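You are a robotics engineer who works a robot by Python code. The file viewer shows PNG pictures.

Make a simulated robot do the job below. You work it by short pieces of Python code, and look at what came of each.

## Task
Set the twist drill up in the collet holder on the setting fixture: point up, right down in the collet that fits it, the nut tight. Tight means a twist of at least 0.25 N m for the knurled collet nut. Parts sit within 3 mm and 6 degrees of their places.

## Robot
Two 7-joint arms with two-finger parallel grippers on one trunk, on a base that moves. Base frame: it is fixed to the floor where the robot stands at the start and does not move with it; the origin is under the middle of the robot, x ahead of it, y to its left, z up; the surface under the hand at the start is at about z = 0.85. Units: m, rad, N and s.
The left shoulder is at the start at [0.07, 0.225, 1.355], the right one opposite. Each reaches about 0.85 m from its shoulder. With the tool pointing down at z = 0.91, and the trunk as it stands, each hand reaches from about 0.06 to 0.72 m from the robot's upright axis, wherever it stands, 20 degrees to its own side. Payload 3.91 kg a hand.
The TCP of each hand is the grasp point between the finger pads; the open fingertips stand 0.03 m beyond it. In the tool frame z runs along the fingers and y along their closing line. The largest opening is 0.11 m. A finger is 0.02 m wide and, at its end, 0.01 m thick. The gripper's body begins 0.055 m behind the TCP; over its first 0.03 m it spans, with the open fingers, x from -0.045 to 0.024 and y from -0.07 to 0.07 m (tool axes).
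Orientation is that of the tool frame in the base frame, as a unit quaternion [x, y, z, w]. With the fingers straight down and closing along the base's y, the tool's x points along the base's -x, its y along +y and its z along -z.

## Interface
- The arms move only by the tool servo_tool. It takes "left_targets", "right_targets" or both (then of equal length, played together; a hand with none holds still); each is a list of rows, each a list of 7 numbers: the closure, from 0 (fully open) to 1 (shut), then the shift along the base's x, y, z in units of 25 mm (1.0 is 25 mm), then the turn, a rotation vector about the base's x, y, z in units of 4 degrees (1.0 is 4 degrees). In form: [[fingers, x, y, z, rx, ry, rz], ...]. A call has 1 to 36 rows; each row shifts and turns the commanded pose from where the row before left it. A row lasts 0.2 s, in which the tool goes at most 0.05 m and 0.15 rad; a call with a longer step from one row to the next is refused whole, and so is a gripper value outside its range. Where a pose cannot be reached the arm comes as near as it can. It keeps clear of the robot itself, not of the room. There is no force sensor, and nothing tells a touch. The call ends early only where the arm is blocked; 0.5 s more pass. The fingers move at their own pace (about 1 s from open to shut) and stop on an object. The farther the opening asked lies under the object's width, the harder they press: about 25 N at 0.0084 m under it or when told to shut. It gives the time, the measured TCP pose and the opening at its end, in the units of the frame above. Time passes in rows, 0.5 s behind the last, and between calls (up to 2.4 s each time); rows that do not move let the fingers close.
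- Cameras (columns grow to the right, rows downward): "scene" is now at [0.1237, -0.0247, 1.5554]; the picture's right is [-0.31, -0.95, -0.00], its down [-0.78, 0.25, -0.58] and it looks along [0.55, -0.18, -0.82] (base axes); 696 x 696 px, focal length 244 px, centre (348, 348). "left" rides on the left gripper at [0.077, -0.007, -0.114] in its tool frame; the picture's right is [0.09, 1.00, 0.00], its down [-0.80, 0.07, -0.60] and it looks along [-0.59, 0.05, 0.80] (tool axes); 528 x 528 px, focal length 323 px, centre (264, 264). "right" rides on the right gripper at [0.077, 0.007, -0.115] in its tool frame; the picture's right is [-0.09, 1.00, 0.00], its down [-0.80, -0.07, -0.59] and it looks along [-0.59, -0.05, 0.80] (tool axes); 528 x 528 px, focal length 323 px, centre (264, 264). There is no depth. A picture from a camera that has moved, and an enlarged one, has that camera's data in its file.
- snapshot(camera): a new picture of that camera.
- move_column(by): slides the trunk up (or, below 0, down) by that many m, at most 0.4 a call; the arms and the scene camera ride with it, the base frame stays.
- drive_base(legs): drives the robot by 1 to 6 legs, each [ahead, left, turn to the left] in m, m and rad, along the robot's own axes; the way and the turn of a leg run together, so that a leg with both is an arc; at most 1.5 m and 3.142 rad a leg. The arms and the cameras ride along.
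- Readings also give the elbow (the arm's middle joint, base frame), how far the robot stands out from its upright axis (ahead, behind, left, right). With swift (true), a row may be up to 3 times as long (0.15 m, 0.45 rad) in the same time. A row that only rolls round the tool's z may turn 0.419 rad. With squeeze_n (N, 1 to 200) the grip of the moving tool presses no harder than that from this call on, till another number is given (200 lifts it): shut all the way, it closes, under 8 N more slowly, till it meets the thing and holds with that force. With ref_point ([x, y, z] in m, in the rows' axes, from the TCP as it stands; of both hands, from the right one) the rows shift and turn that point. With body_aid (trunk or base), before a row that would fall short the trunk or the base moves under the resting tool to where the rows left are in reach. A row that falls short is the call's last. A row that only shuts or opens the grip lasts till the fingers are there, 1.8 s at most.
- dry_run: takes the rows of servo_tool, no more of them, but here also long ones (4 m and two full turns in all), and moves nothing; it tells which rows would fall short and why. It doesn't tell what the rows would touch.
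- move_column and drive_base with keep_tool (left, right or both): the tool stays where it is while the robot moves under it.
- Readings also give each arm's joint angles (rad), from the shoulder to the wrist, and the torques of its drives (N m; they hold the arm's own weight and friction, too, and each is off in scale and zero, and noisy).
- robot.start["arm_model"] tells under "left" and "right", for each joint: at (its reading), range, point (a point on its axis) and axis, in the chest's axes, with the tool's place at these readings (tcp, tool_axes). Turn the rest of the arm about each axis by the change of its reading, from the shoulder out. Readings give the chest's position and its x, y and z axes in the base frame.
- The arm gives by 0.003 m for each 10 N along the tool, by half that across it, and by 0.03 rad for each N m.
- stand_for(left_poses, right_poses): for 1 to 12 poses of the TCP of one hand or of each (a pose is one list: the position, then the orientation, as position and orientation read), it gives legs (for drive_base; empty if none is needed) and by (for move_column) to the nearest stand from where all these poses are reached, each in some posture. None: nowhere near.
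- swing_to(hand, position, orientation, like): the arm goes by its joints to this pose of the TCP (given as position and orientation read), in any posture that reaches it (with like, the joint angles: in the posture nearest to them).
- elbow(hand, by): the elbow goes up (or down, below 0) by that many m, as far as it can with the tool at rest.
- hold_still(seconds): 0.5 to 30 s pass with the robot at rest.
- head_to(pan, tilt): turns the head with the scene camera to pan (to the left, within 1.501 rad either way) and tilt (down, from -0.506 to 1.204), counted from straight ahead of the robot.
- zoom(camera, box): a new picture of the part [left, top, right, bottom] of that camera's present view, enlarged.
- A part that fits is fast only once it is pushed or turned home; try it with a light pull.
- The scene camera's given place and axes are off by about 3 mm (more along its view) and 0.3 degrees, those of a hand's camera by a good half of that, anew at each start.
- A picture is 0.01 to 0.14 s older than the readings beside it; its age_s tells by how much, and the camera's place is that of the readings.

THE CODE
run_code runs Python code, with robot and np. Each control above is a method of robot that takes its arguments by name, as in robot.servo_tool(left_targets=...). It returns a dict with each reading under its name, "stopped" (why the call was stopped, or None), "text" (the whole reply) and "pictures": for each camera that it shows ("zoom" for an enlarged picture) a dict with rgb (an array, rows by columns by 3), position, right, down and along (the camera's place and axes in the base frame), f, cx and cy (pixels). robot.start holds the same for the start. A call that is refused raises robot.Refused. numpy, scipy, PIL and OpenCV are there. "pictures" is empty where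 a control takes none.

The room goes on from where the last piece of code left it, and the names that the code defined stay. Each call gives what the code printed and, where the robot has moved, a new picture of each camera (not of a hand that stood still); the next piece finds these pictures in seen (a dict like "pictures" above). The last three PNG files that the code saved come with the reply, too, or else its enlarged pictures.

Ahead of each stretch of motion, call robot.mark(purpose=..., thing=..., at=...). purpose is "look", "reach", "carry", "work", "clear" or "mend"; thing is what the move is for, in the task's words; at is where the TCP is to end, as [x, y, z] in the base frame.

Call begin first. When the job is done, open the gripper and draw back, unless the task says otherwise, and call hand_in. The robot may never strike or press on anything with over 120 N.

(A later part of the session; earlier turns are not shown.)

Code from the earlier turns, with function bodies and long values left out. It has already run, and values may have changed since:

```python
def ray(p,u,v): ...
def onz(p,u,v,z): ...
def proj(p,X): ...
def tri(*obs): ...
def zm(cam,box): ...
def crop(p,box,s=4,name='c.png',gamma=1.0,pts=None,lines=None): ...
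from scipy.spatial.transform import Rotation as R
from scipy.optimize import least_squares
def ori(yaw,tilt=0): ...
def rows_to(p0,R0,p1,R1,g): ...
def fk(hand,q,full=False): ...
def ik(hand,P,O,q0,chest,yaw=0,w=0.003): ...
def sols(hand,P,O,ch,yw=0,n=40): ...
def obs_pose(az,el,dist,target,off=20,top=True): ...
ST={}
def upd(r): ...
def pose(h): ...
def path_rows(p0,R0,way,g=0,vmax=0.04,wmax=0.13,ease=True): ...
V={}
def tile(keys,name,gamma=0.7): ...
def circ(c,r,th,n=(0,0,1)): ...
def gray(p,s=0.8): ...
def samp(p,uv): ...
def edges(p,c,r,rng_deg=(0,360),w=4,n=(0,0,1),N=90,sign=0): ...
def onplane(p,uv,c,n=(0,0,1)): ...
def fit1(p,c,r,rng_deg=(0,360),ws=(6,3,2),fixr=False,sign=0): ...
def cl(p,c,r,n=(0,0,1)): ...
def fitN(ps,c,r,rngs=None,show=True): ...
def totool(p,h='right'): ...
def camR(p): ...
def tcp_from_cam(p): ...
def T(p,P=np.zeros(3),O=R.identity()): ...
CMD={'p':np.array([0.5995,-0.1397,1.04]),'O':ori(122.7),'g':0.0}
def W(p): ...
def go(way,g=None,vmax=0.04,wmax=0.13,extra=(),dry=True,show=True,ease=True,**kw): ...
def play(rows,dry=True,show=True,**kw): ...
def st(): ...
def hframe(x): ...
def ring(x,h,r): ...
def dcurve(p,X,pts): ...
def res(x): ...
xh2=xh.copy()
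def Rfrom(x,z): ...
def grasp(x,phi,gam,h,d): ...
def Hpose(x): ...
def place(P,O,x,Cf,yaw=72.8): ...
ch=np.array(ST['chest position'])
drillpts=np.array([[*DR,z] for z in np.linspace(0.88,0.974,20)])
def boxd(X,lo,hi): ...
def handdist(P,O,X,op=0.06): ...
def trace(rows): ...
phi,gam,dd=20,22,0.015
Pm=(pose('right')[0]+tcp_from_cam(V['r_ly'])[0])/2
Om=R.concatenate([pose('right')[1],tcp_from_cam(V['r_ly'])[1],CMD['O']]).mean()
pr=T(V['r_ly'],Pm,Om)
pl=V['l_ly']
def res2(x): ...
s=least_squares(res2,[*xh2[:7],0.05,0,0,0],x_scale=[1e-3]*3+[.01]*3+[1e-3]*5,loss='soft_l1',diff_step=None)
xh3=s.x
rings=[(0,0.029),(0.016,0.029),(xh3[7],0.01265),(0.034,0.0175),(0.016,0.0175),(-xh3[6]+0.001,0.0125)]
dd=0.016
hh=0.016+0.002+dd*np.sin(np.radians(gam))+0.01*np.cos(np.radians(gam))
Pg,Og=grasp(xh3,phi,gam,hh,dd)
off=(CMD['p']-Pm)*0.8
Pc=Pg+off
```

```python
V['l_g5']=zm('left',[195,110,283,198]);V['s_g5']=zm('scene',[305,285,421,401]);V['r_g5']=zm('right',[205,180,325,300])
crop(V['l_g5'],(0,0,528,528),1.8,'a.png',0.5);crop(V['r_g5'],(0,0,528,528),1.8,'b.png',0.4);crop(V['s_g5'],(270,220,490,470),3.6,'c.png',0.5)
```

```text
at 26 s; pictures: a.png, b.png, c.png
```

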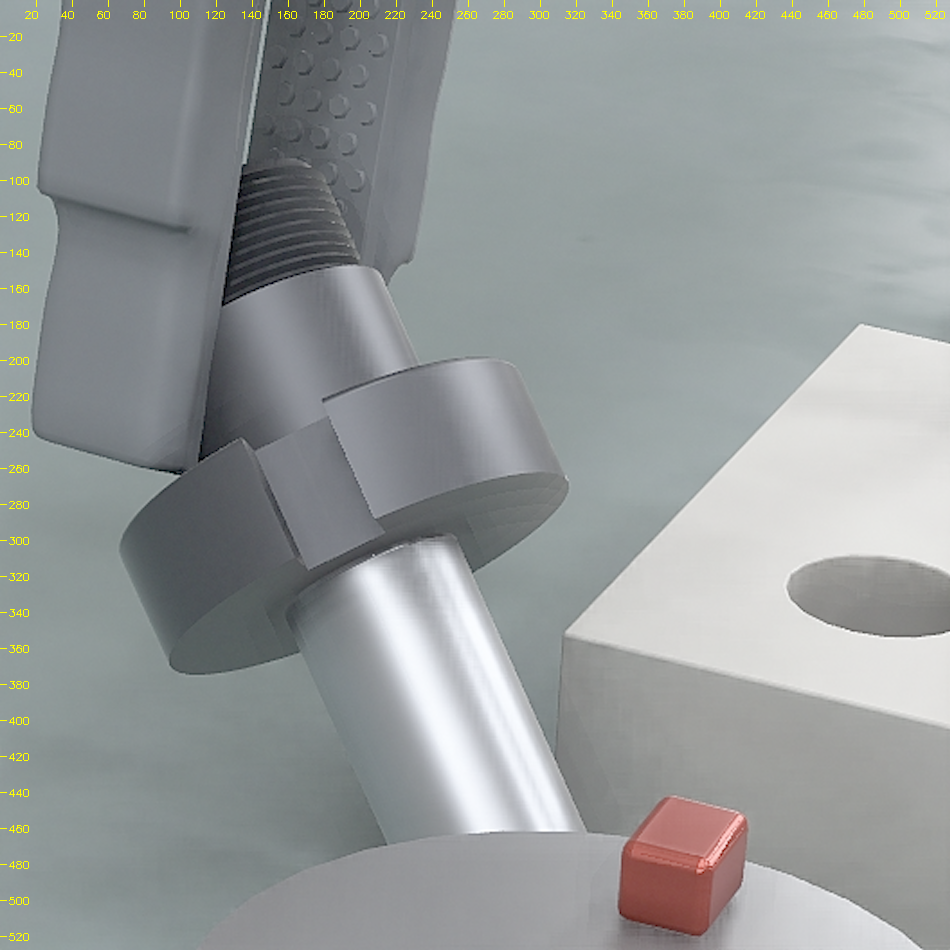

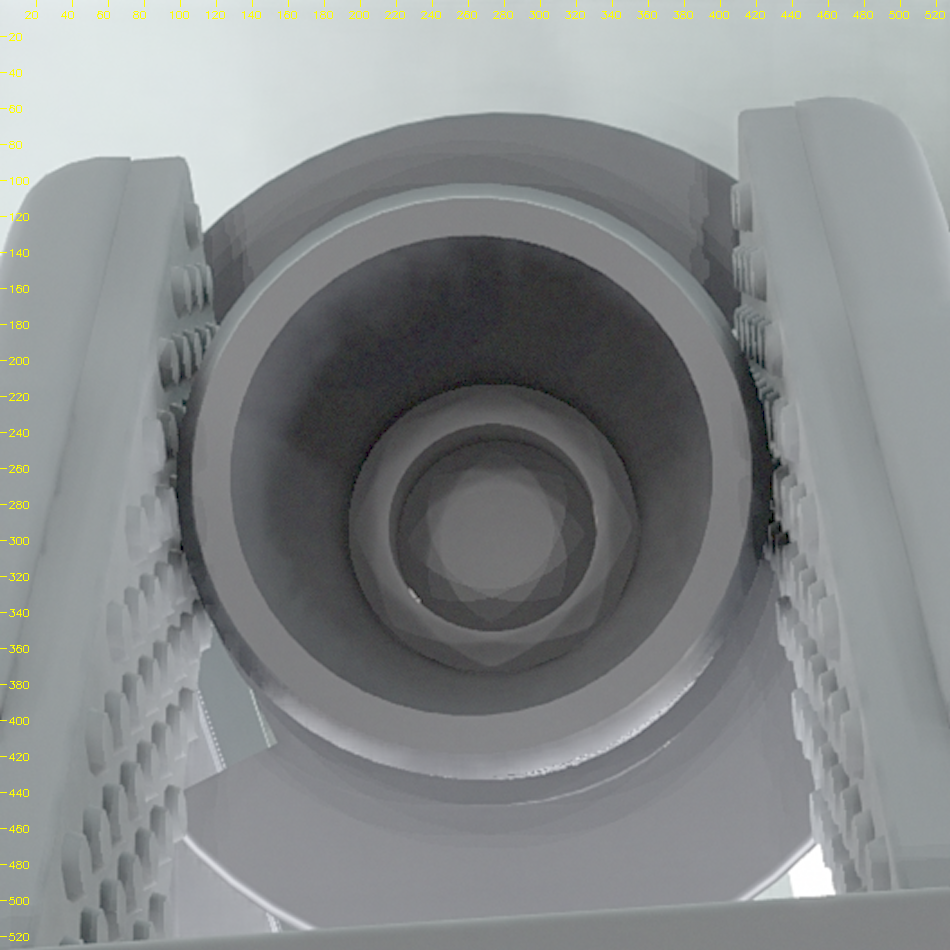

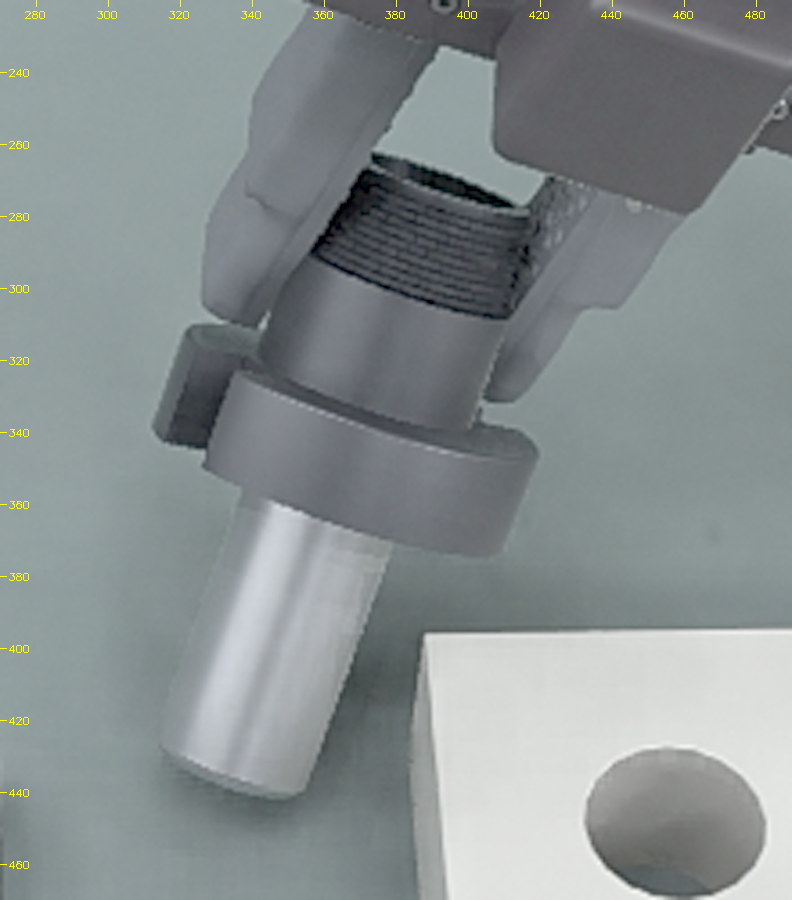

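```python
def meas(p=None):
    P,O=pose('right')
    if p is None: p=robot.snapshot(camera='right')['pictures']['right']
    P2,O2=tcp_from_cam(p);return (P+P2)/2,R.concatenate([O,O2,CMD['O']]).mean()
Pm,Om=meas(V['r_g5'])
pr=T(V['r_g5'],Pm,Om);pl=V['l_g5'];ps=V['s_g5']
HN=0.0505;LS=0.047
def res3(x):
    C,a,s,t=hframe(x);pl2=dict(pl);pl2['position']=pl['position']+x[6:9];ps2=dict(ps);ps2['position']=ps['position']+x[9:12]
    r=[];k=np.sqrt(0.029**2-0.0056**2)
    for h,sg,uv in [(0.016,1,(179,222)),(0.016,-1,(136,244)),(0,1,(207,287)),(0,-1,(165,311))]: r+=list(0.5*(proj(pl2,C+a*h+s*k+t*sg*0.0056)-uv))
    r+=dcurve(pl2,ring(x,0,0.029),[(316,269),(300,262),(260,268),(300,292),(270,312),(95,368),(110,374),(150,367),(120,338)])
    r+=dcurve(pl2,ring(x,0.016,0.029),[(270,198),(230,203),(67,303),(90,273)])
    r+=dcurve(pr,ring(x,HN,0.01265),[(128,262),(262,130),(396,260),(262,397),(167,169),(357,167),(357,357),(167,358)])
    r+=dcurve(pr,ring(x,0.016,0.029),[(280,62),(200,77),(120,124),(380,84),(103,466),(170,512),(450,468),(415,497)])
    r+=dcurve(ps2,ring(x,0,0.029),[(313,338),(409,373),(390,373),(360,366),(330,351)])
    r+=dcurve(ps2,ring(x,-LS+0.001,0.0125),[(316,428),(330,435),(352,441)])
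    r+=list(x[6:9]/0.004)+list(x[9:12]/0.004)
    return np.array(r)
s=least_squares(res3,[0.675,-0.11,0.895,-0.8,0.9,0.6,0.002,0.007,0.002,0,0,0],x_scale=[1e-3]*3+[.01]*3+[1e-3]*6,loss='soft_l1')
xh4=s.x;print(xh4[:3],np.degrees(xh4[3:6]),xh4[6:],np.abs(s.fun).mean())
print('lowest',ring(xh4,-LS+0.001,0.0125)[:,2].min())
C,a,s_,t=hframe(xh4);Ct=Om.inv().apply(C-Pm);at=Om.inv().apply(a);stl=Om.inv().apply(s_)
print('tool frame C',Ct,'a',at,'s',stl,'gamma',np.degrees(np.arcsin(-at[2])))
for h in (0.016,0.034,0.05): print(h,Ct+at*h)
rings=[(0,0.029),(0.016,0.029),(HN,0.01265),(0.034,0.0175),(-LS+0.001,0.0125)]
crop(pr,(0,0,528,528),1.2,'a.png',0.45,lines=[proj(pr,ring(xh4,*h)) for h in rings])
P2,O2=place(Pm,Om,xh4,[0.633,0.035,0.975]);print(P2,O2.apply([0,0,1]),O2.apply([0,1,0]))
qn=np.array(ST['right_joint angles'])
for zz in (0.975,0.91):
    P2,O2=place(Pm,Om,xh4,[0.633,0.035,zz])
    for q0 in (qn,np.array([1.1,0.4,-1.8,1.7,-0.4,-1.2,-0.6]),np.array([1.7,0,-2.4,1.5,-1.2,-0.3,0.8])):
        q,e,el=ik('right',P2,O2,q0,ch,0,0.001);print(q.round(2),round(e,4),el.round(2))
```

```text
[ 0.6702 -0.1076  0.8896] [-44.8216  45.4782  38.9064] [0.0005 0.0091 0.0006 0.0024 0.001  0.0001] 2.201692751644254
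lowest 0.8480877030926501
tool frame C [-0.0286 -0.      0.0398] a [ 0.6409  0.0012 -0.7676] s [-0.1533 -0.9797 -0.1295] gamma 50.14219485361765
0.016 [-0.0184 -0.      0.0276]
0.034 [-0.0068  0.      0.0137]
0.05 [0.0034 0.     0.0015]
[0.6299 0.0367 1.0239] [ 0.5613 -0.3093 -0.7676] [-0.4814 -0.8765  0.0012]
[ 1.75  0.08 -2.19  1.66 -1.31 -0.48  0.55] 0.0 [ 0.47 -0.11  1.4 ]
[ 0.51  0.34 -0.84  1.78 -0.54 -1.7  -1.33] 0.0 [ 0.32 -0.19  1.11]
[ 1.87 -0.02 -2.34  1.68 -1.18 -0.35  0.64] 0.0 [ 0.46 -0.08  1.43]
[ 1.57  0.06 -2.21  1.52 -1.23 -0.6   0.49] 0.0 [ 0.47 -0.11  1.35]
[ 0.61  0.38 -1.03  1.62 -0.71 -1.54 -1.  ] 0.0 [ 0.34 -0.2   1.13]
[ 1.72 -0.09 -2.44  1.55 -1.09 -0.41  0.63] 0.0 [ 0.47 -0.06  1.39]
at 26 s; pictures: a.png
```

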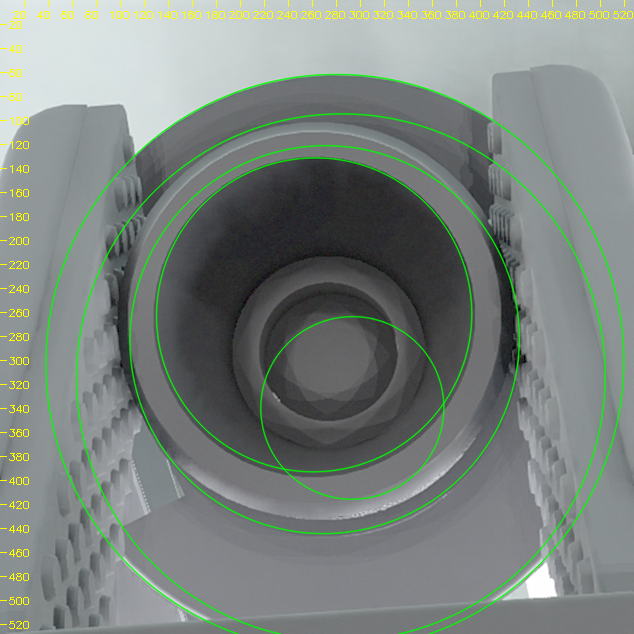

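```python
C,Hh=Hpose(xh4)
low=ring(xh4,-LS,0.0115);piv=low[low[:,2].argmin()];print('pivot',piv)
Dfull=R.from_euler('z',72.8,degrees=True)*Hh.inv()
a=Hh.apply([0,0,1]);ax=np.cross(a,[0,0,1]);ang=np.arcsin(np.linalg.norm(ax));ax/=np.linalg.norm(ax)
Dt=R.from_rotvec(ax*ang);yawr=(Dfull*Dt.inv()).as_rotvec()[2];print(np.degrees(ang),np.degrees(yawr))
way=[]
for f in np.linspace(0,1,11)[1:]:
    D=R.from_rotvec([0,0,yawr*f])*R.from_rotvec(ax*ang*f)
    way.append((piv+D.apply(Pm-piv)+(CMD['p']-Pm),D*CMD['O']))
rows=path_rows(CMD['p'],CMD['O'],way,1.0,vmax=0.02,wmax=0.085)
print(len(rows),way[-1][0],min(handdist(P,O,drillpts) for P,O in trace(rows)))
robot.mark(purpose='mend',thing='collet holder',at=way[-1][0].tolist())
r=play(rows)
V['r_g6']=zm('right',[205,180,325,300]);V['l_g6']=zm('left',[195,100,305,210]);V['s_g6']=zm('scene',[295,285,411,401]);tile(['r_g6','l_g6'],'a.png',0.5);tile(['s_g6'],'b.png',0.6)
```

```text
pivot [ 0.6526 -0.0902  0.8481]
44.52179146998782 -11.284871803507139
11 [ 0.6437 -0.0771  0.9447] 0.036725083570293506
t 28.4 cmd [ 0.6437 -0.0771  0.9447] err mm [ 0.7 -1.8  3.5] deg [-0.12  0.22 -0.12] open 0.0321
   q [1.494, 0.504, -2.112, 1.656, -1.065, -0.81, 0.101] tau [16.23, -0.12, 7.25, -0.2, 0.72, -0.4, 0.01] chest z 1.3554
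at 28 s; pictures: scene, right, a.png, b.png
```

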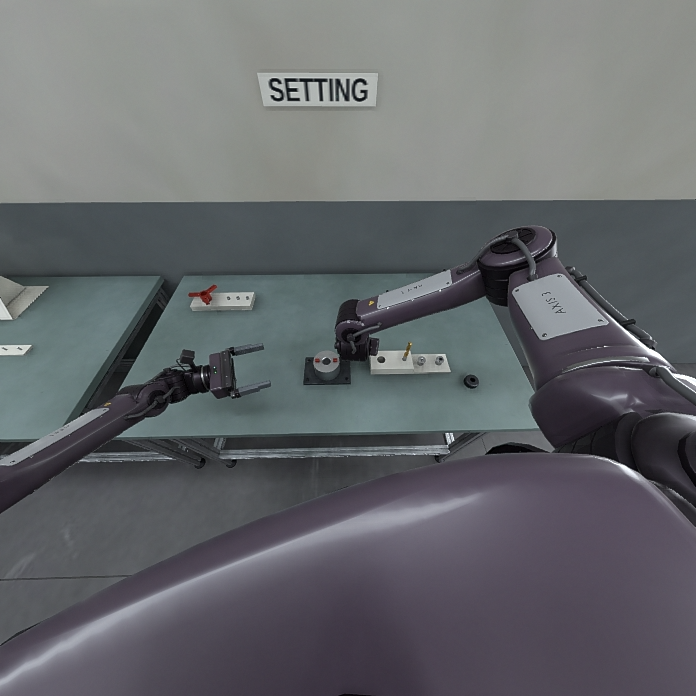

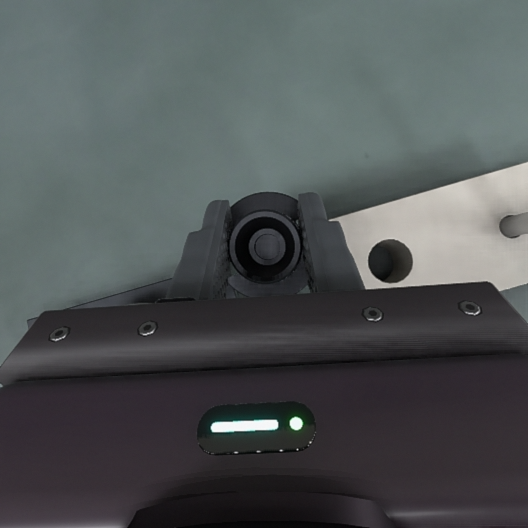

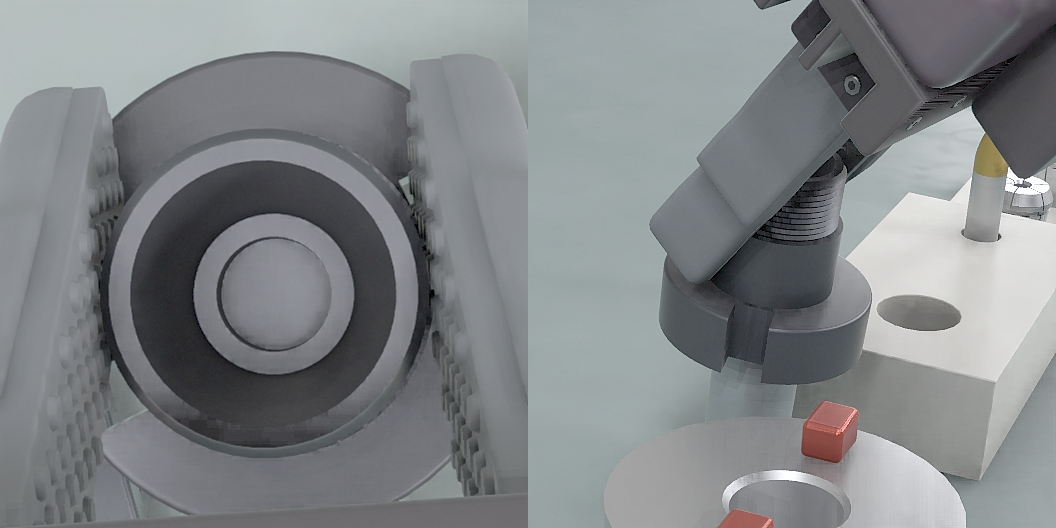

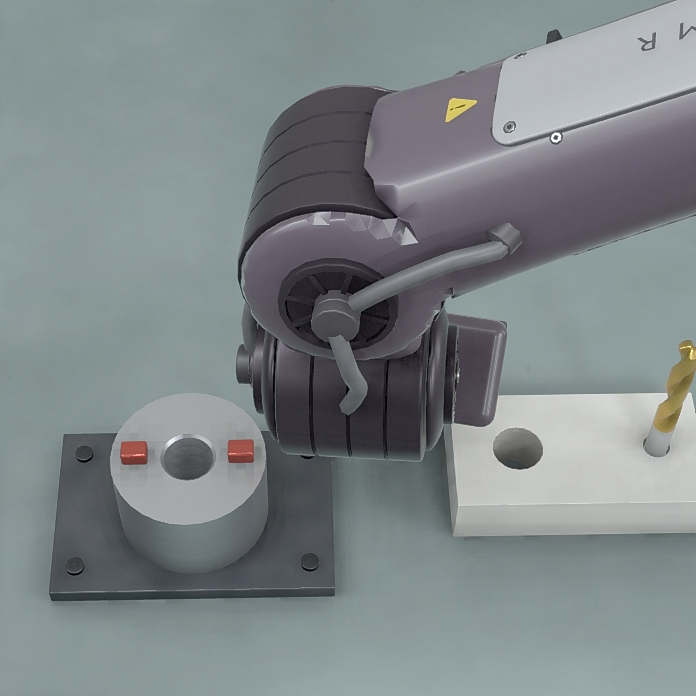

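```python
V['l_g7']=zm('left',[205,112,293,200])
crop(V['l_g7'],(0,0,528,528),1.8,'a.png',0.5);crop(V['r_g6'],(0,0,528,528),1.8,'b.png',0.45)
```

```text
at 28 s; pictures: a.png, b.png
```

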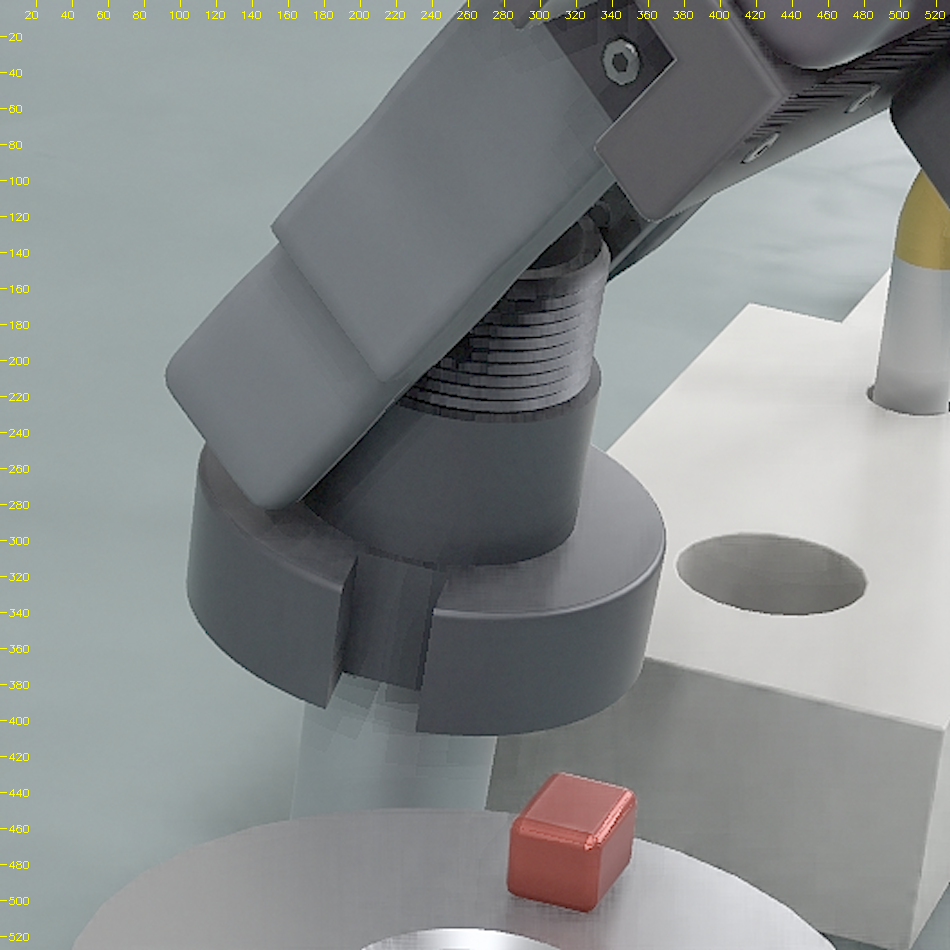

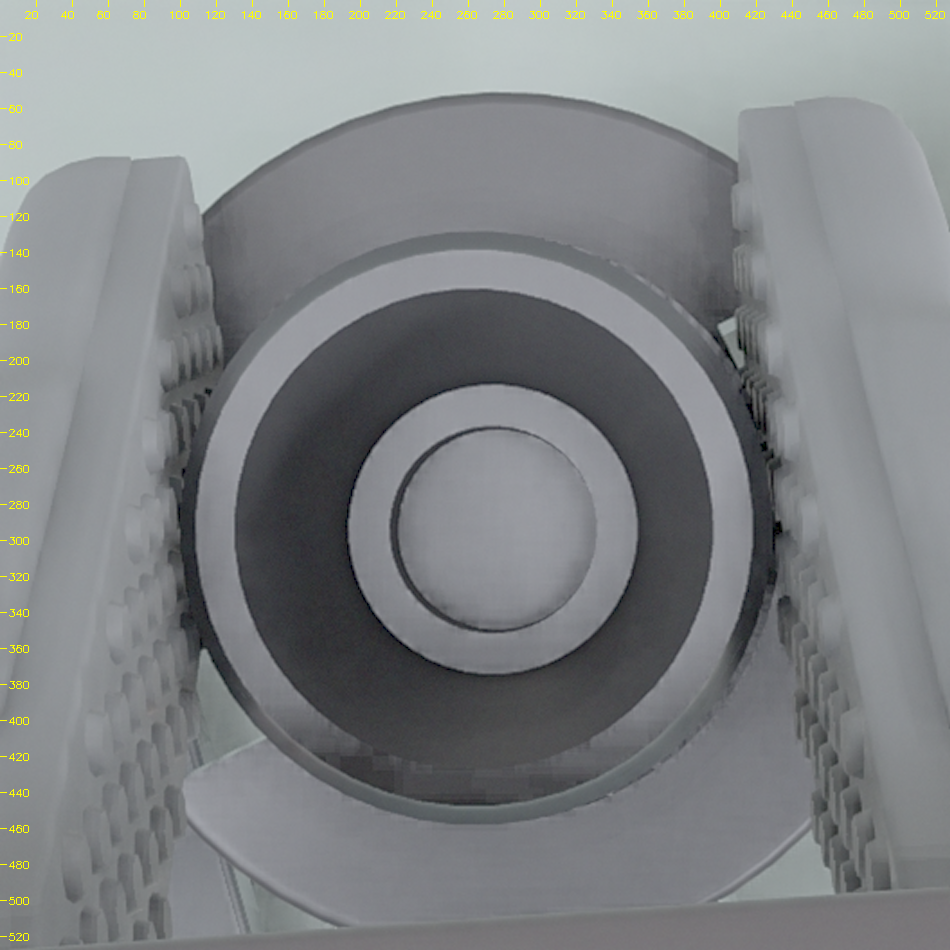

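```python
Pm,Om=meas(V['r_g6']);print(Pm-CMD['p'])
pr=T(V['r_g6'],Pm,Om);pl=V['l_g7']
def hf(x):
    H=R.from_rotvec([x[3],x[4],0])*R.from_rotvec([0,0,x[5]]);M=H.as_matrix();return np.array(x[:3]),M[:,2],M[:,0],M[:,1]
hframe_old=hframe;hframe=hf
def res4(x):
    C,a,s,t=hf(x);pl2=dict(pl);pl2['position']=pl['position']+x[6:9]
    r=[];k=np.sqrt(0.029**2-0.0056**2)
    for h,sg,uv in [(0.016,1,(241,340)),(0.016,-1,(190,325)),(0,1,(231,406)),(0,-1,(181,393))]: r+=list((proj(pl2,C+a*h+s*k+t*sg*0.0056)-uv))
    r+=dcurve(pl2,ring(x,0,0.029),[(104,328),(120,357),(150,380),(270,408),(320,401),(350,384)])
    r+=dcurve(pl2,ring(x,0.016,0.029),[(370,297),(355,268),(335,250),(340,330),(290,341),(150,305)])
    r+=dcurve(pl2,ring(x,0.034,0.0175),[(334,210),(310,229),(270,234),(235,229)])
    r+=dcurve(pr,ring(x,HN,0.01265),[(130.5,293),(263,160),(396,292),(169,199),(357,198),(357,386),(169,387)])
    r+=dcurve(pr,ring(x,0.016,0.029),[(280,51),(200,67),(115,118),(380,74),(105,455),(190,511),(448,459),(400,497)])
    r+=list(0.5*(proj(pr,C+a*x[9])-(274,293.5)))
    r+=[(x[9]-0.022)/0.002]
    r+=list(x[6:9]/0.004)
    return np.array(r)
s=least_squares(res4,[0.646,-0.079,0.896,0,0,1.27,0.0,0.007,0.002,0.022],x_scale=[1e-3]*3+[.01]*3+[1e-3]*4,loss='soft_l1')
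xh5=s.x;print(xh5[:3],np.degrees(xh5[3:6]),xh5[6:],np.abs(s.fun).mean())
C,a,s_,t=hf(xh5);Ct=Om.inv().apply(C-Pm);at=Om.inv().apply(a);stl=Om.inv().apply(s_)
print('tool frame C',Ct,'a',at,'s',stl,'gamma',np.degrees(np.arcsin(-at[2])),'lowest',ring(xh5,-LS,0.0115)[:,2].min())
for h in (0.016,0.034,0.05): print(h,Ct+at*h)
rings=[(0,0.029),(0.016,0.029),(HN,0.01265),(0.034,0.0175),(-LS+0.001,0.0125),(-0.02,0.0125)]
pl2=dict(pl);pl2['position']=pl['position']+xh5[6:9]
crop(pl,(0,0,528,528),1.6,'a.png',0.5,lines=[proj(pl2,ring(xh5,*h)) for h in rings])
```

```text
[ 0.0004 -0.0015  0.0029]
[ 0.6491 -0.0818  0.8975] [-3.072  -4.8623 77.6112] [0.0028 0.0039 0.0033 0.0224] 2.386077712081432
tool frame C [-0.0274  0.0002  0.0423] a [ 0.5587 -0.004  -0.8293] s [-0.2371 -0.959  -0.1551] gamma 56.03141016709833 lowest 0.8495385417861392
0.016 [-0.0185  0.0002  0.0291]
0.034 [-0.0084  0.0001  0.0141]
0.05 [0.0005 0.     0.0009]
at 28 s; pictures: a.png
```

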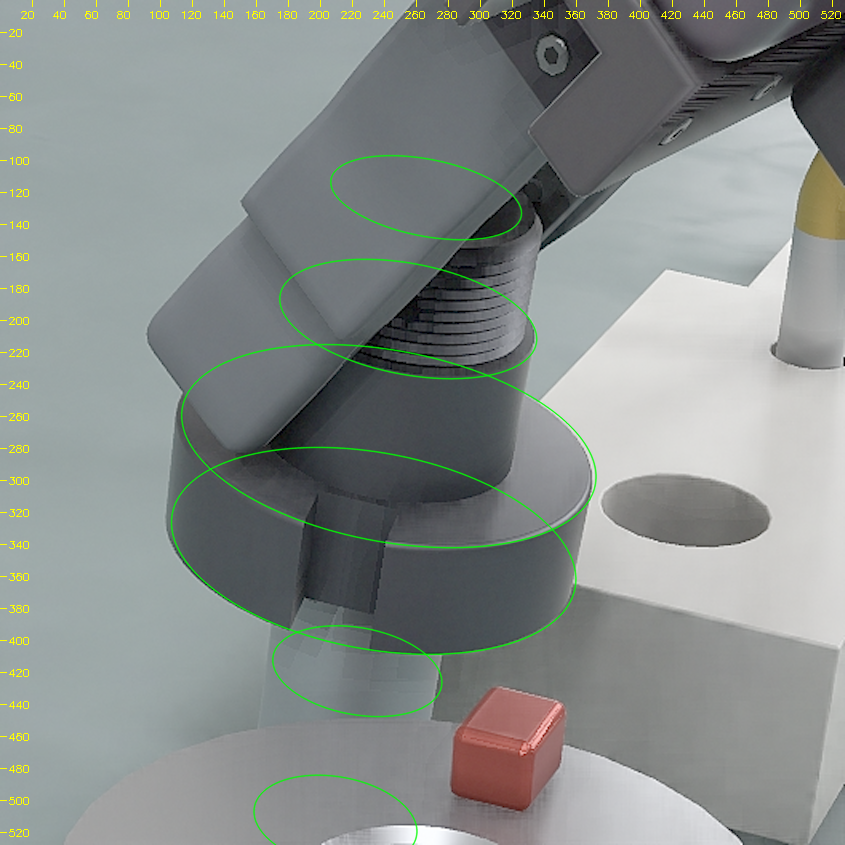

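```python
C,a,s_,t=hf(xh5);Hh=Rfrom(s_,a);piv=C-a*LS
D=R.from_euler('z',72.8,degrees=True)*Hh.inv()
Pn=piv+D.apply(Pm-piv)+[0,0,0.008]
print(Pn)
robot.mark(purpose='mend',thing='collet holder',at=[0.63,0.037,1.025])
r=go([(Pn-[0,0,0.008],D*CMD['O']),(Pn,D*CMD['O'])],vmax=0.004,wmax=0.04)
V['r_g8']=zm('right',[205,180,325,300]);V['l_g8']=zm('left',[205,112,293,200]);tile(['r_g6','r_g8','l_g8'],'a.png',0.5)
```

```text
[ 0.6524 -0.0838  0.9561]
t 30.0 cmd [ 0.6524 -0.0838  0.9561] err mm [-0.8  0.5 -0. ] deg [ 0.27 -0.04  0.13] open 0.0322
   q [1.506, 0.531, -2.044, 1.613, -1.115, -0.67, 0.113] tau [20.8, 0.18, 8.88, -1.19, -0.09, -1.25, -0.08] chest z 1.3562
at 30 s; pictures: scene, right, a.png
```

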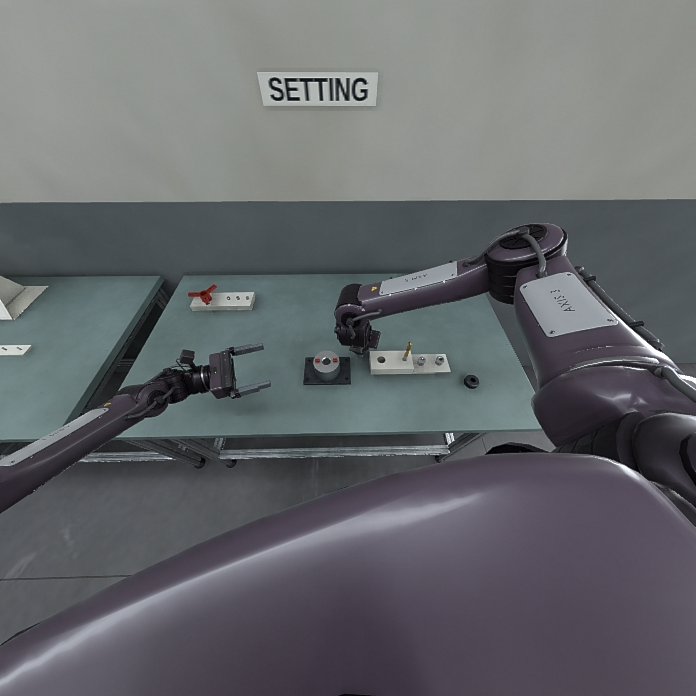

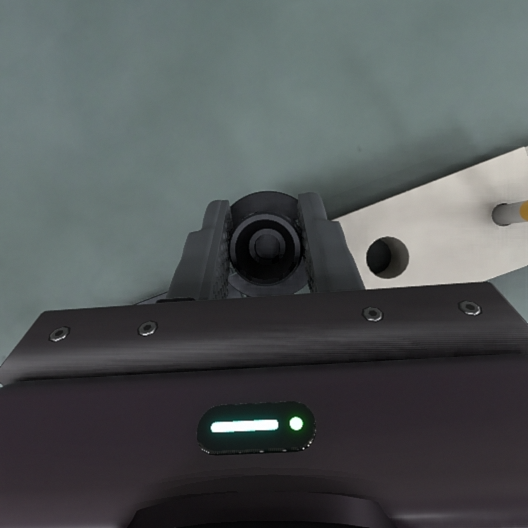

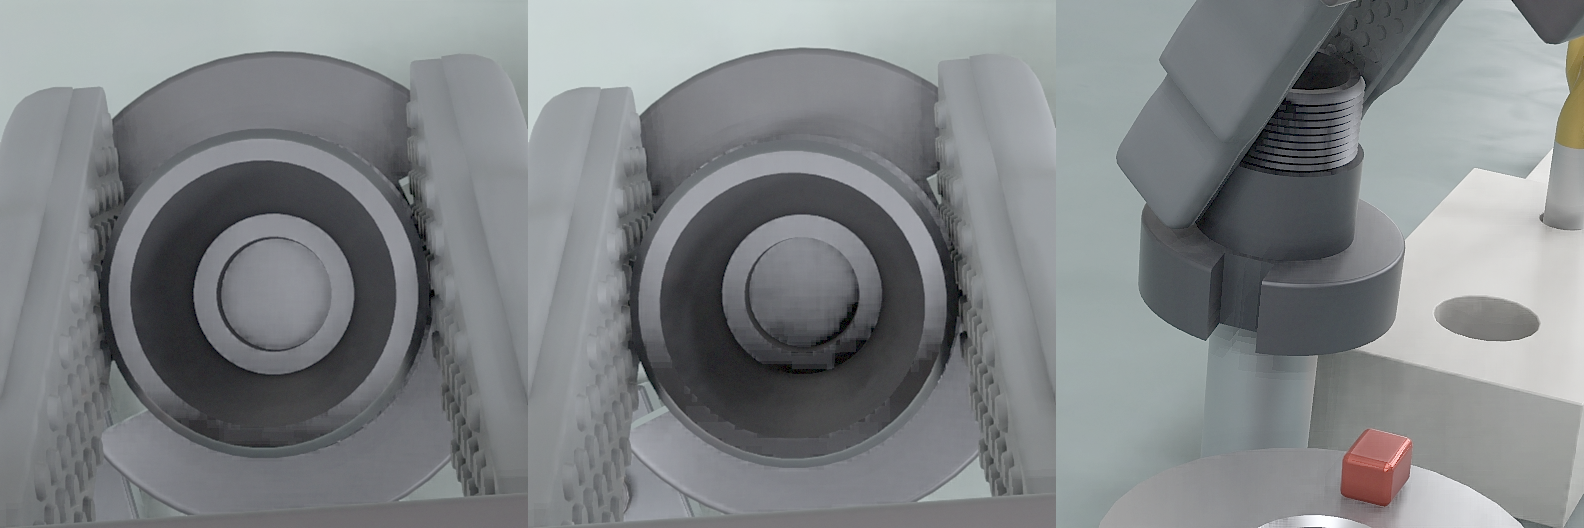

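```python
def inhand(pz,x0):
    """holder in tool frame from right-camera edges; x=(C, rotvec of axis from z)"""
    p=T(pz);x=np.array(x0,float)
    def ax(x):
        a=np.array([np.cos(x[3])*np.cos(x[4]),np.sin(x[4]),-np.sin(x[3])*np.cos(x[4])]);return x[:3],a
    spec=[(HN,0.01265,(0,360)),(0.016,0.029,(-38,38)),(x0[5],x0[6],(0,360))]
    for w in (12,5,2.5):
        C,a=ax(x);spec[2]=(x[5],x[6],(0,360))
        E=[edges(p,C+a*h,r,rg,w,n=a,N=60) for h,r,rg in spec]
        def f(x):
            C,a=ax(x);out=[]
            for (h,r),uv in zip([(HN,0.01265),(0.016,0.029),(x[5],x[6])],E):
                c=C+a*h;out+=list((np.linalg.norm(onplane(p,uv,c,a)-c,axis=1)-r)*1e3)
            return np.r_[out,(x[5]-x0[5])*1e3]
        x=least_squares(f,x,loss='cauchy',f_scale=0.1,x_scale=[1e-3]*3+[.01]*2+[1e-3]*2).x
    C,a=ax(x);return x,C,a
for k in ('r_g6','r_g8'):
    x,C,a=inhand(V[k],[-0.0274,0.0002,0.0423,np.radians(56.5),0,0.0224,0.009]);print(k,C,a,np.degrees(x[3:5]),x[5:])
xi=x
P0=CMD['p'];O=CMD['O']
Pn=np.array([0.633,0.035,0.975])-O.apply(C);print(Pn,O.apply(a))
robot.mark(purpose='carry',thing='collet holder',at=[Pn[0],Pn[1],Pn[2]-0.065])
r=go([(P0+[0,0.004,0.03],O),([P0[0]-0.006,P0[1]+0.045,Pn[2]],O),(Pn,O)],vmax=0.014)
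V['r_g9']=zm('right',[205,180,325,300]);V['l_g9']=zm('left',[185,95,315,225]);tile(['r_g9','l_g9'],'a.png',0.6)
```

```text
r_g6 [-0.0267  0.      0.0409] [ 0.5583 -0.0016 -0.8296] [56.0599 -0.0937] [0.0224 0.0093]
r_g8 [-0.0259  0.      0.0411] [ 0.5229  0.0005 -0.8524] [58.4721  0.0299] [0.0224 0.0092]
[0.6315 0.0356 1.0236] [-0.0405  0.0183  0.999 ]
t 33.5 cmd [0.6315 0.0356 1.0236] err mm [-0.1  0.6 -0.3] deg [-0.15  0.2   0.1 ] open 0.0322
   q [1.731, 0.131, -2.115, 1.618, -1.326, -0.391, 0.531] tau [20.28, 2.05, 7.71, -3.22, -0.78, -1.2, -0.17] chest z 1.357
at 34 s; pictures: scene, right, a.png
```

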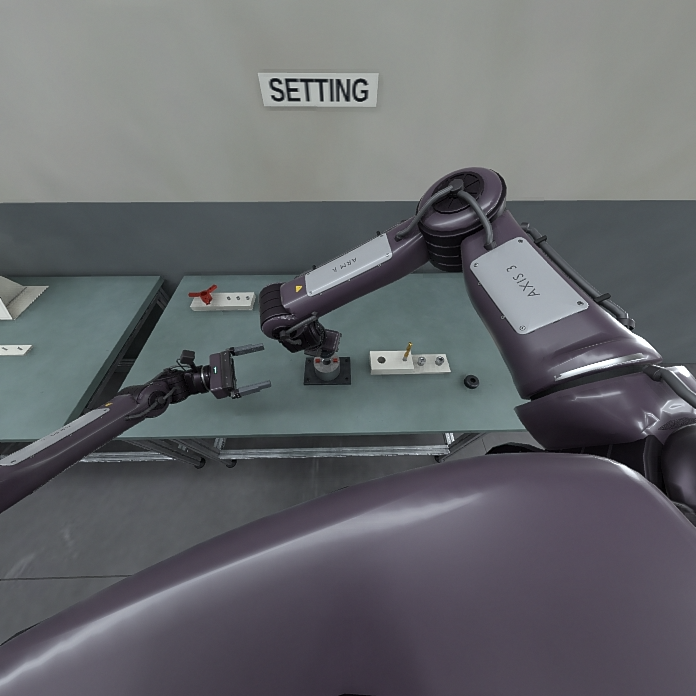

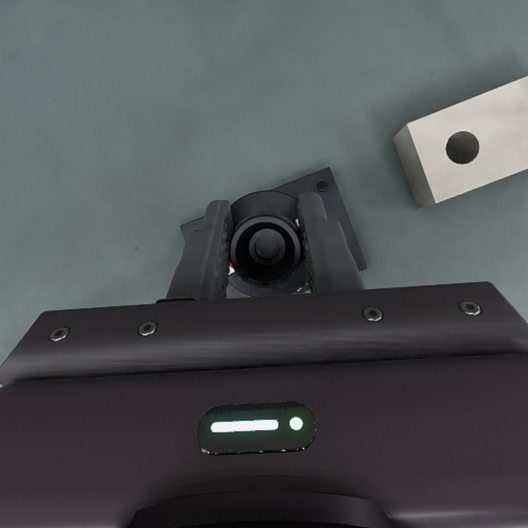

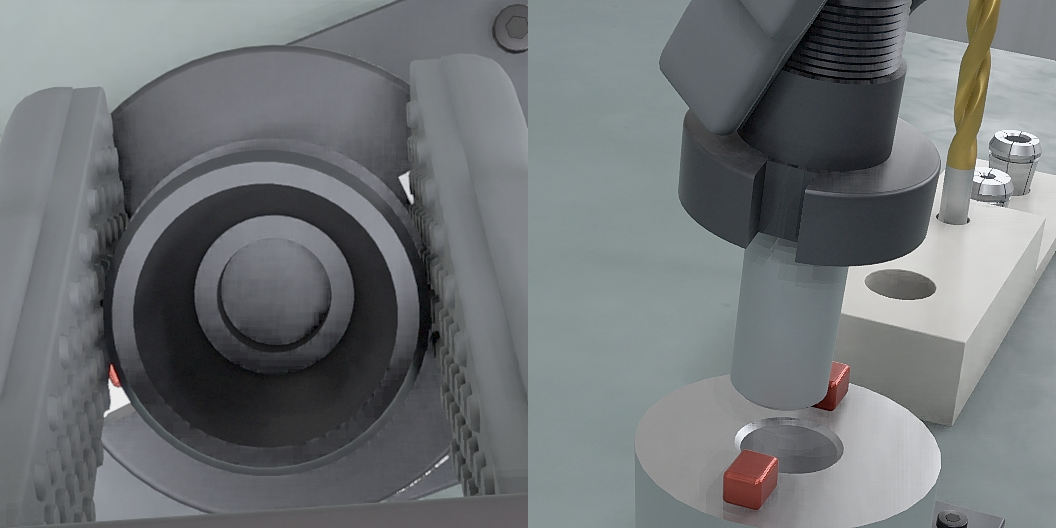

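```python
x,C,a=inhand(V['r_g9'],[*xi[:3],xi[3]+0.035,*xi[4:]]);print(C,a,np.degrees(x[3:5]),x[5:],[C+a*h for h in (0.016,0.034,0.05)]);xi=x
Pm,Om=meas(V['r_g9']);print(Pm-CMD['p'],'axis',Om.apply(a),'C',Pm+Om.apply(C),'end',Pm+Om.apply(C-a*LS))
V['l_g10']=zm('left',[205,105,315,215]);V['s_g10']=zm('scene',[270,300,386,416]);V['r_g10']=zm('right',[170,140,380,350])
pl=V['l_g10']
cF,rF,e=fit1(pl,onz(pl,240,500,0.91),0.0143,ws=(10,4,2));print(cF,rF,e)
crop(pl,(0,0,528,528),1.8,'a.png',0.6,lines=[cl(pl,cF,rF)]);crop(V['s_g10'],(230,250,450,470),4,'b.png',0.6);crop(V['r_g10'],(0,0,528,528),1.6,'c.png',0.5)
```

```text
[-0.0251 -0.0001  0.0413] [ 0.4933  0.0033 -0.8699] [60.442   0.1887] [0.0212 0.0092] [array([-0.0173, -0.    ,  0.0273]), array([-0.0084,  0.    ,  0.0117]), array([-0.0005,  0.0001, -0.0022])]
[ 0.0006 -0.0007 -0.0007] axis [-0.0681  0.0369  0.997 ] C [0.6341 0.034  0.9746] end [0.6373 0.0322 0.9277]
[0.6257 0.0409 0.91  ] 0.01316803626336978 0.26272340822187845
at 34 s; pictures: a.png, b.png, c.png
```

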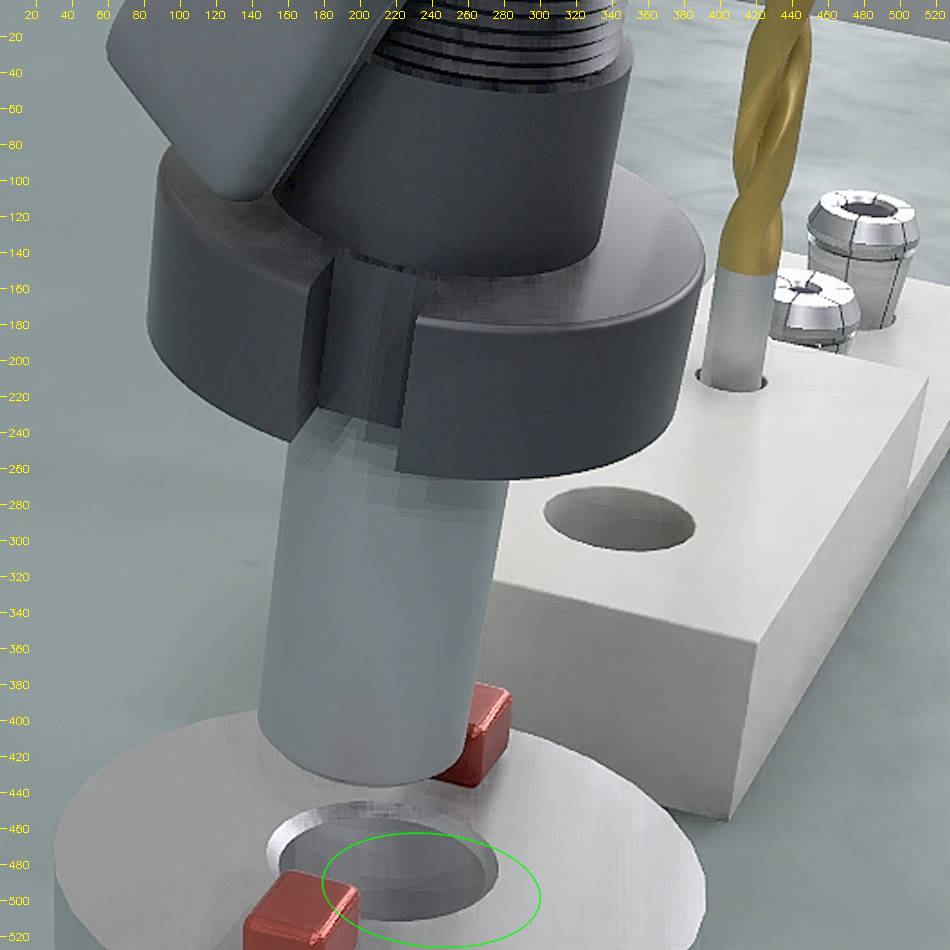

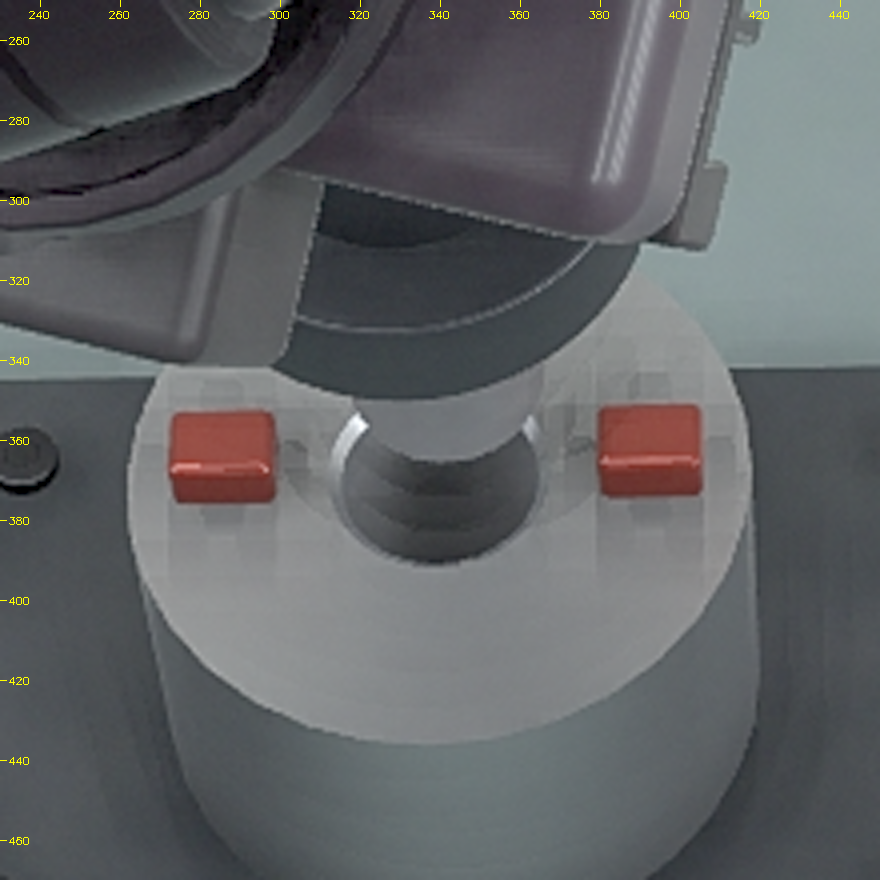

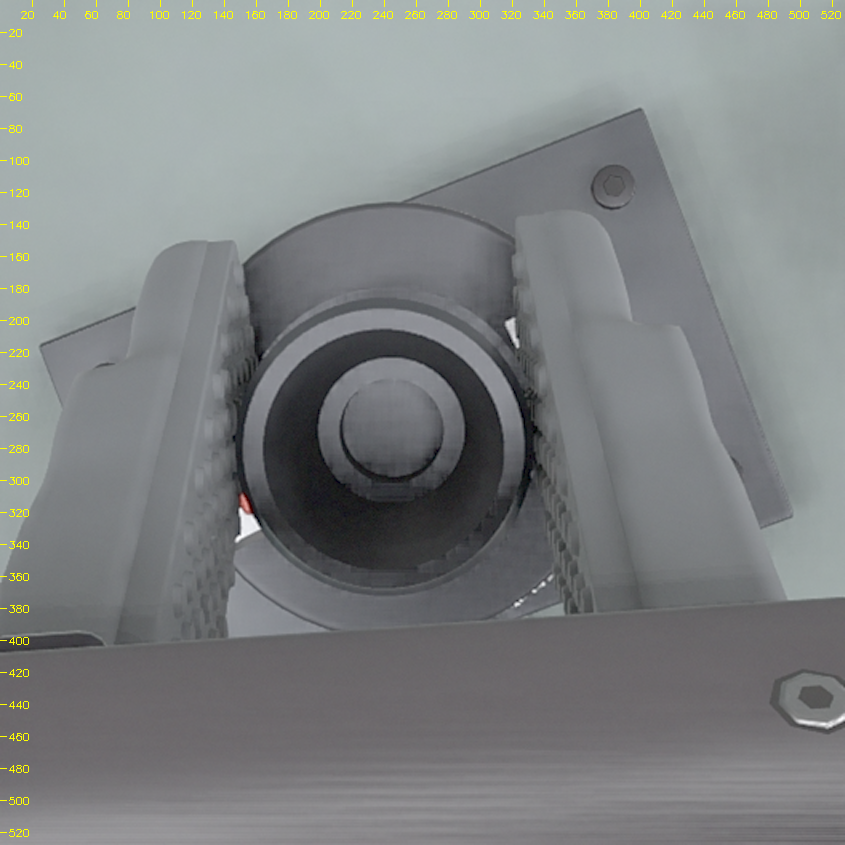

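```python
FX=np.array([0.633,0.035,0.91])
def reg(p,uv,r,rg=(0,360),ws=(8,4,2)):
    c,rr,e=fit1(p,onz(p,*uv,0.91),r,rg,ws=ws);print('reg',c,rr,e)
    # turn the camera so that the fixture's centre lies on the seen ray
    d1=c-p['position'];d2=FX-p['position'];ax=np.cross(d1/np.linalg.norm(d1),d2/np.linalg.norm(d2));D=R.from_rotvec(ax)
    q=dict(p)
    for k in('right','down','along'): q[k]=D.apply(p[k])
    return q
pl=reg(V['l_g10'],(212,477),0.0143);ps=reg(V['s_g10'],(340,367),0.04,(60,260))
aW=Om.apply(a);CW=Pm+Om.apply(C)
def res5(x):
    C,a,s,t=hf(x);r=[];k=np.sqrt(x[7]**2-0.0056**2);L=x[6];RF=x[7]
    for h,sg,uv in [(0.016,1,(231,177)),(0.016,-1,(171,160)),(0,1,(220,261)),(0,-1,(162,245))]: r+=list((proj(pl,C+a*h+s*k+t*sg*0.0056)-uv))
    r+=dcurve(pl,ring(x,0,RF),[(82,178),(100,208),(130,230),(290,266),(340,259),(368,243)])
    r+=dcurve(pl,ring(x,0.016,RF),[(392,145),(375,112),(350,97),(360,173),(300,181)])
    r+=dcurve(pl,ring(x,-L+0.001,0.0125),[(144,400),(160,421),(190,434),(220,435),(245,428),(258,416)])
    r+=list(2*np.array(dcurve(ps,ring(x,0,RF),[(300,343),(330,349.5),(360,343),(380,327)])))
    r+=list(2*np.array(dcurve(ps,ring(x,0.016,RF),[(305,329),(330,332.5),(360,324),(376,311)])))
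    r+=list(2*np.array(dcurve(ps,ring(x,-L+0.001,0.0125),[(319,352),(330,362),(345,365),(358,358)])))
    r+=list((a-aW)[:2]/0.005)
    return np.array(r)
s=least_squares(res5,[*CW,-0.037,-0.068,1.27,0.047,0.029],x_scale=[1e-3]*3+[.01]*3+[1e-3]*2,loss='soft_l1')
xh6=s.x;print(xh6[:3],np.degrees(xh6[3:6]),xh6[6:],np.abs(s.fun).mean())
C6,a6,s6,t6=hf(xh6);print('end',C6-a6*xh6[6],'axis',a6,'vs CW',C6-CW)
print('keys',onz(pl,168,494,0.918),onz(pl,268,388,0.918))
rings=[(0,xh6[7]),(0.016,xh6[7]),(-xh6[6]+0.001,0.0125)]
crop(pl,(0,0,528,528),1.6,'a.png',0.6,lines=[proj(pl,ring(xh6,*h)) for h in rings]+[cl(pl,FX,0.0143),cl(pl,FX,0.04)])
crop(ps,(230,250,450,470),4,'b.png',0.6,lines=[proj(ps,ring(xh6,*h)) for h in rings]+[cl(ps,FX,0.0143),cl(ps,FX,0.04)])
```

```text
reg [0.6319 0.0353 0.91  ] 0.014229562461956497 0.0650343449225309
reg [0.6311 0.0355 0.91  ] 0.04049928740977386 0.08906304144628771
[0.6335 0.0341 0.9719] [-2.8473 -4.1086 78.8937] [0.0471 0.0284] 1.2287426250389335
end [0.6369 0.0318 0.925 ] axis [-0.0716  0.0496  0.9962] vs CW [-0.0006  0.0002 -0.0026]
keys [0.6411 0.0571 0.918 ] [0.6228 0.006  0.918 ]
at 34 s; pictures: a.png, b.png
```

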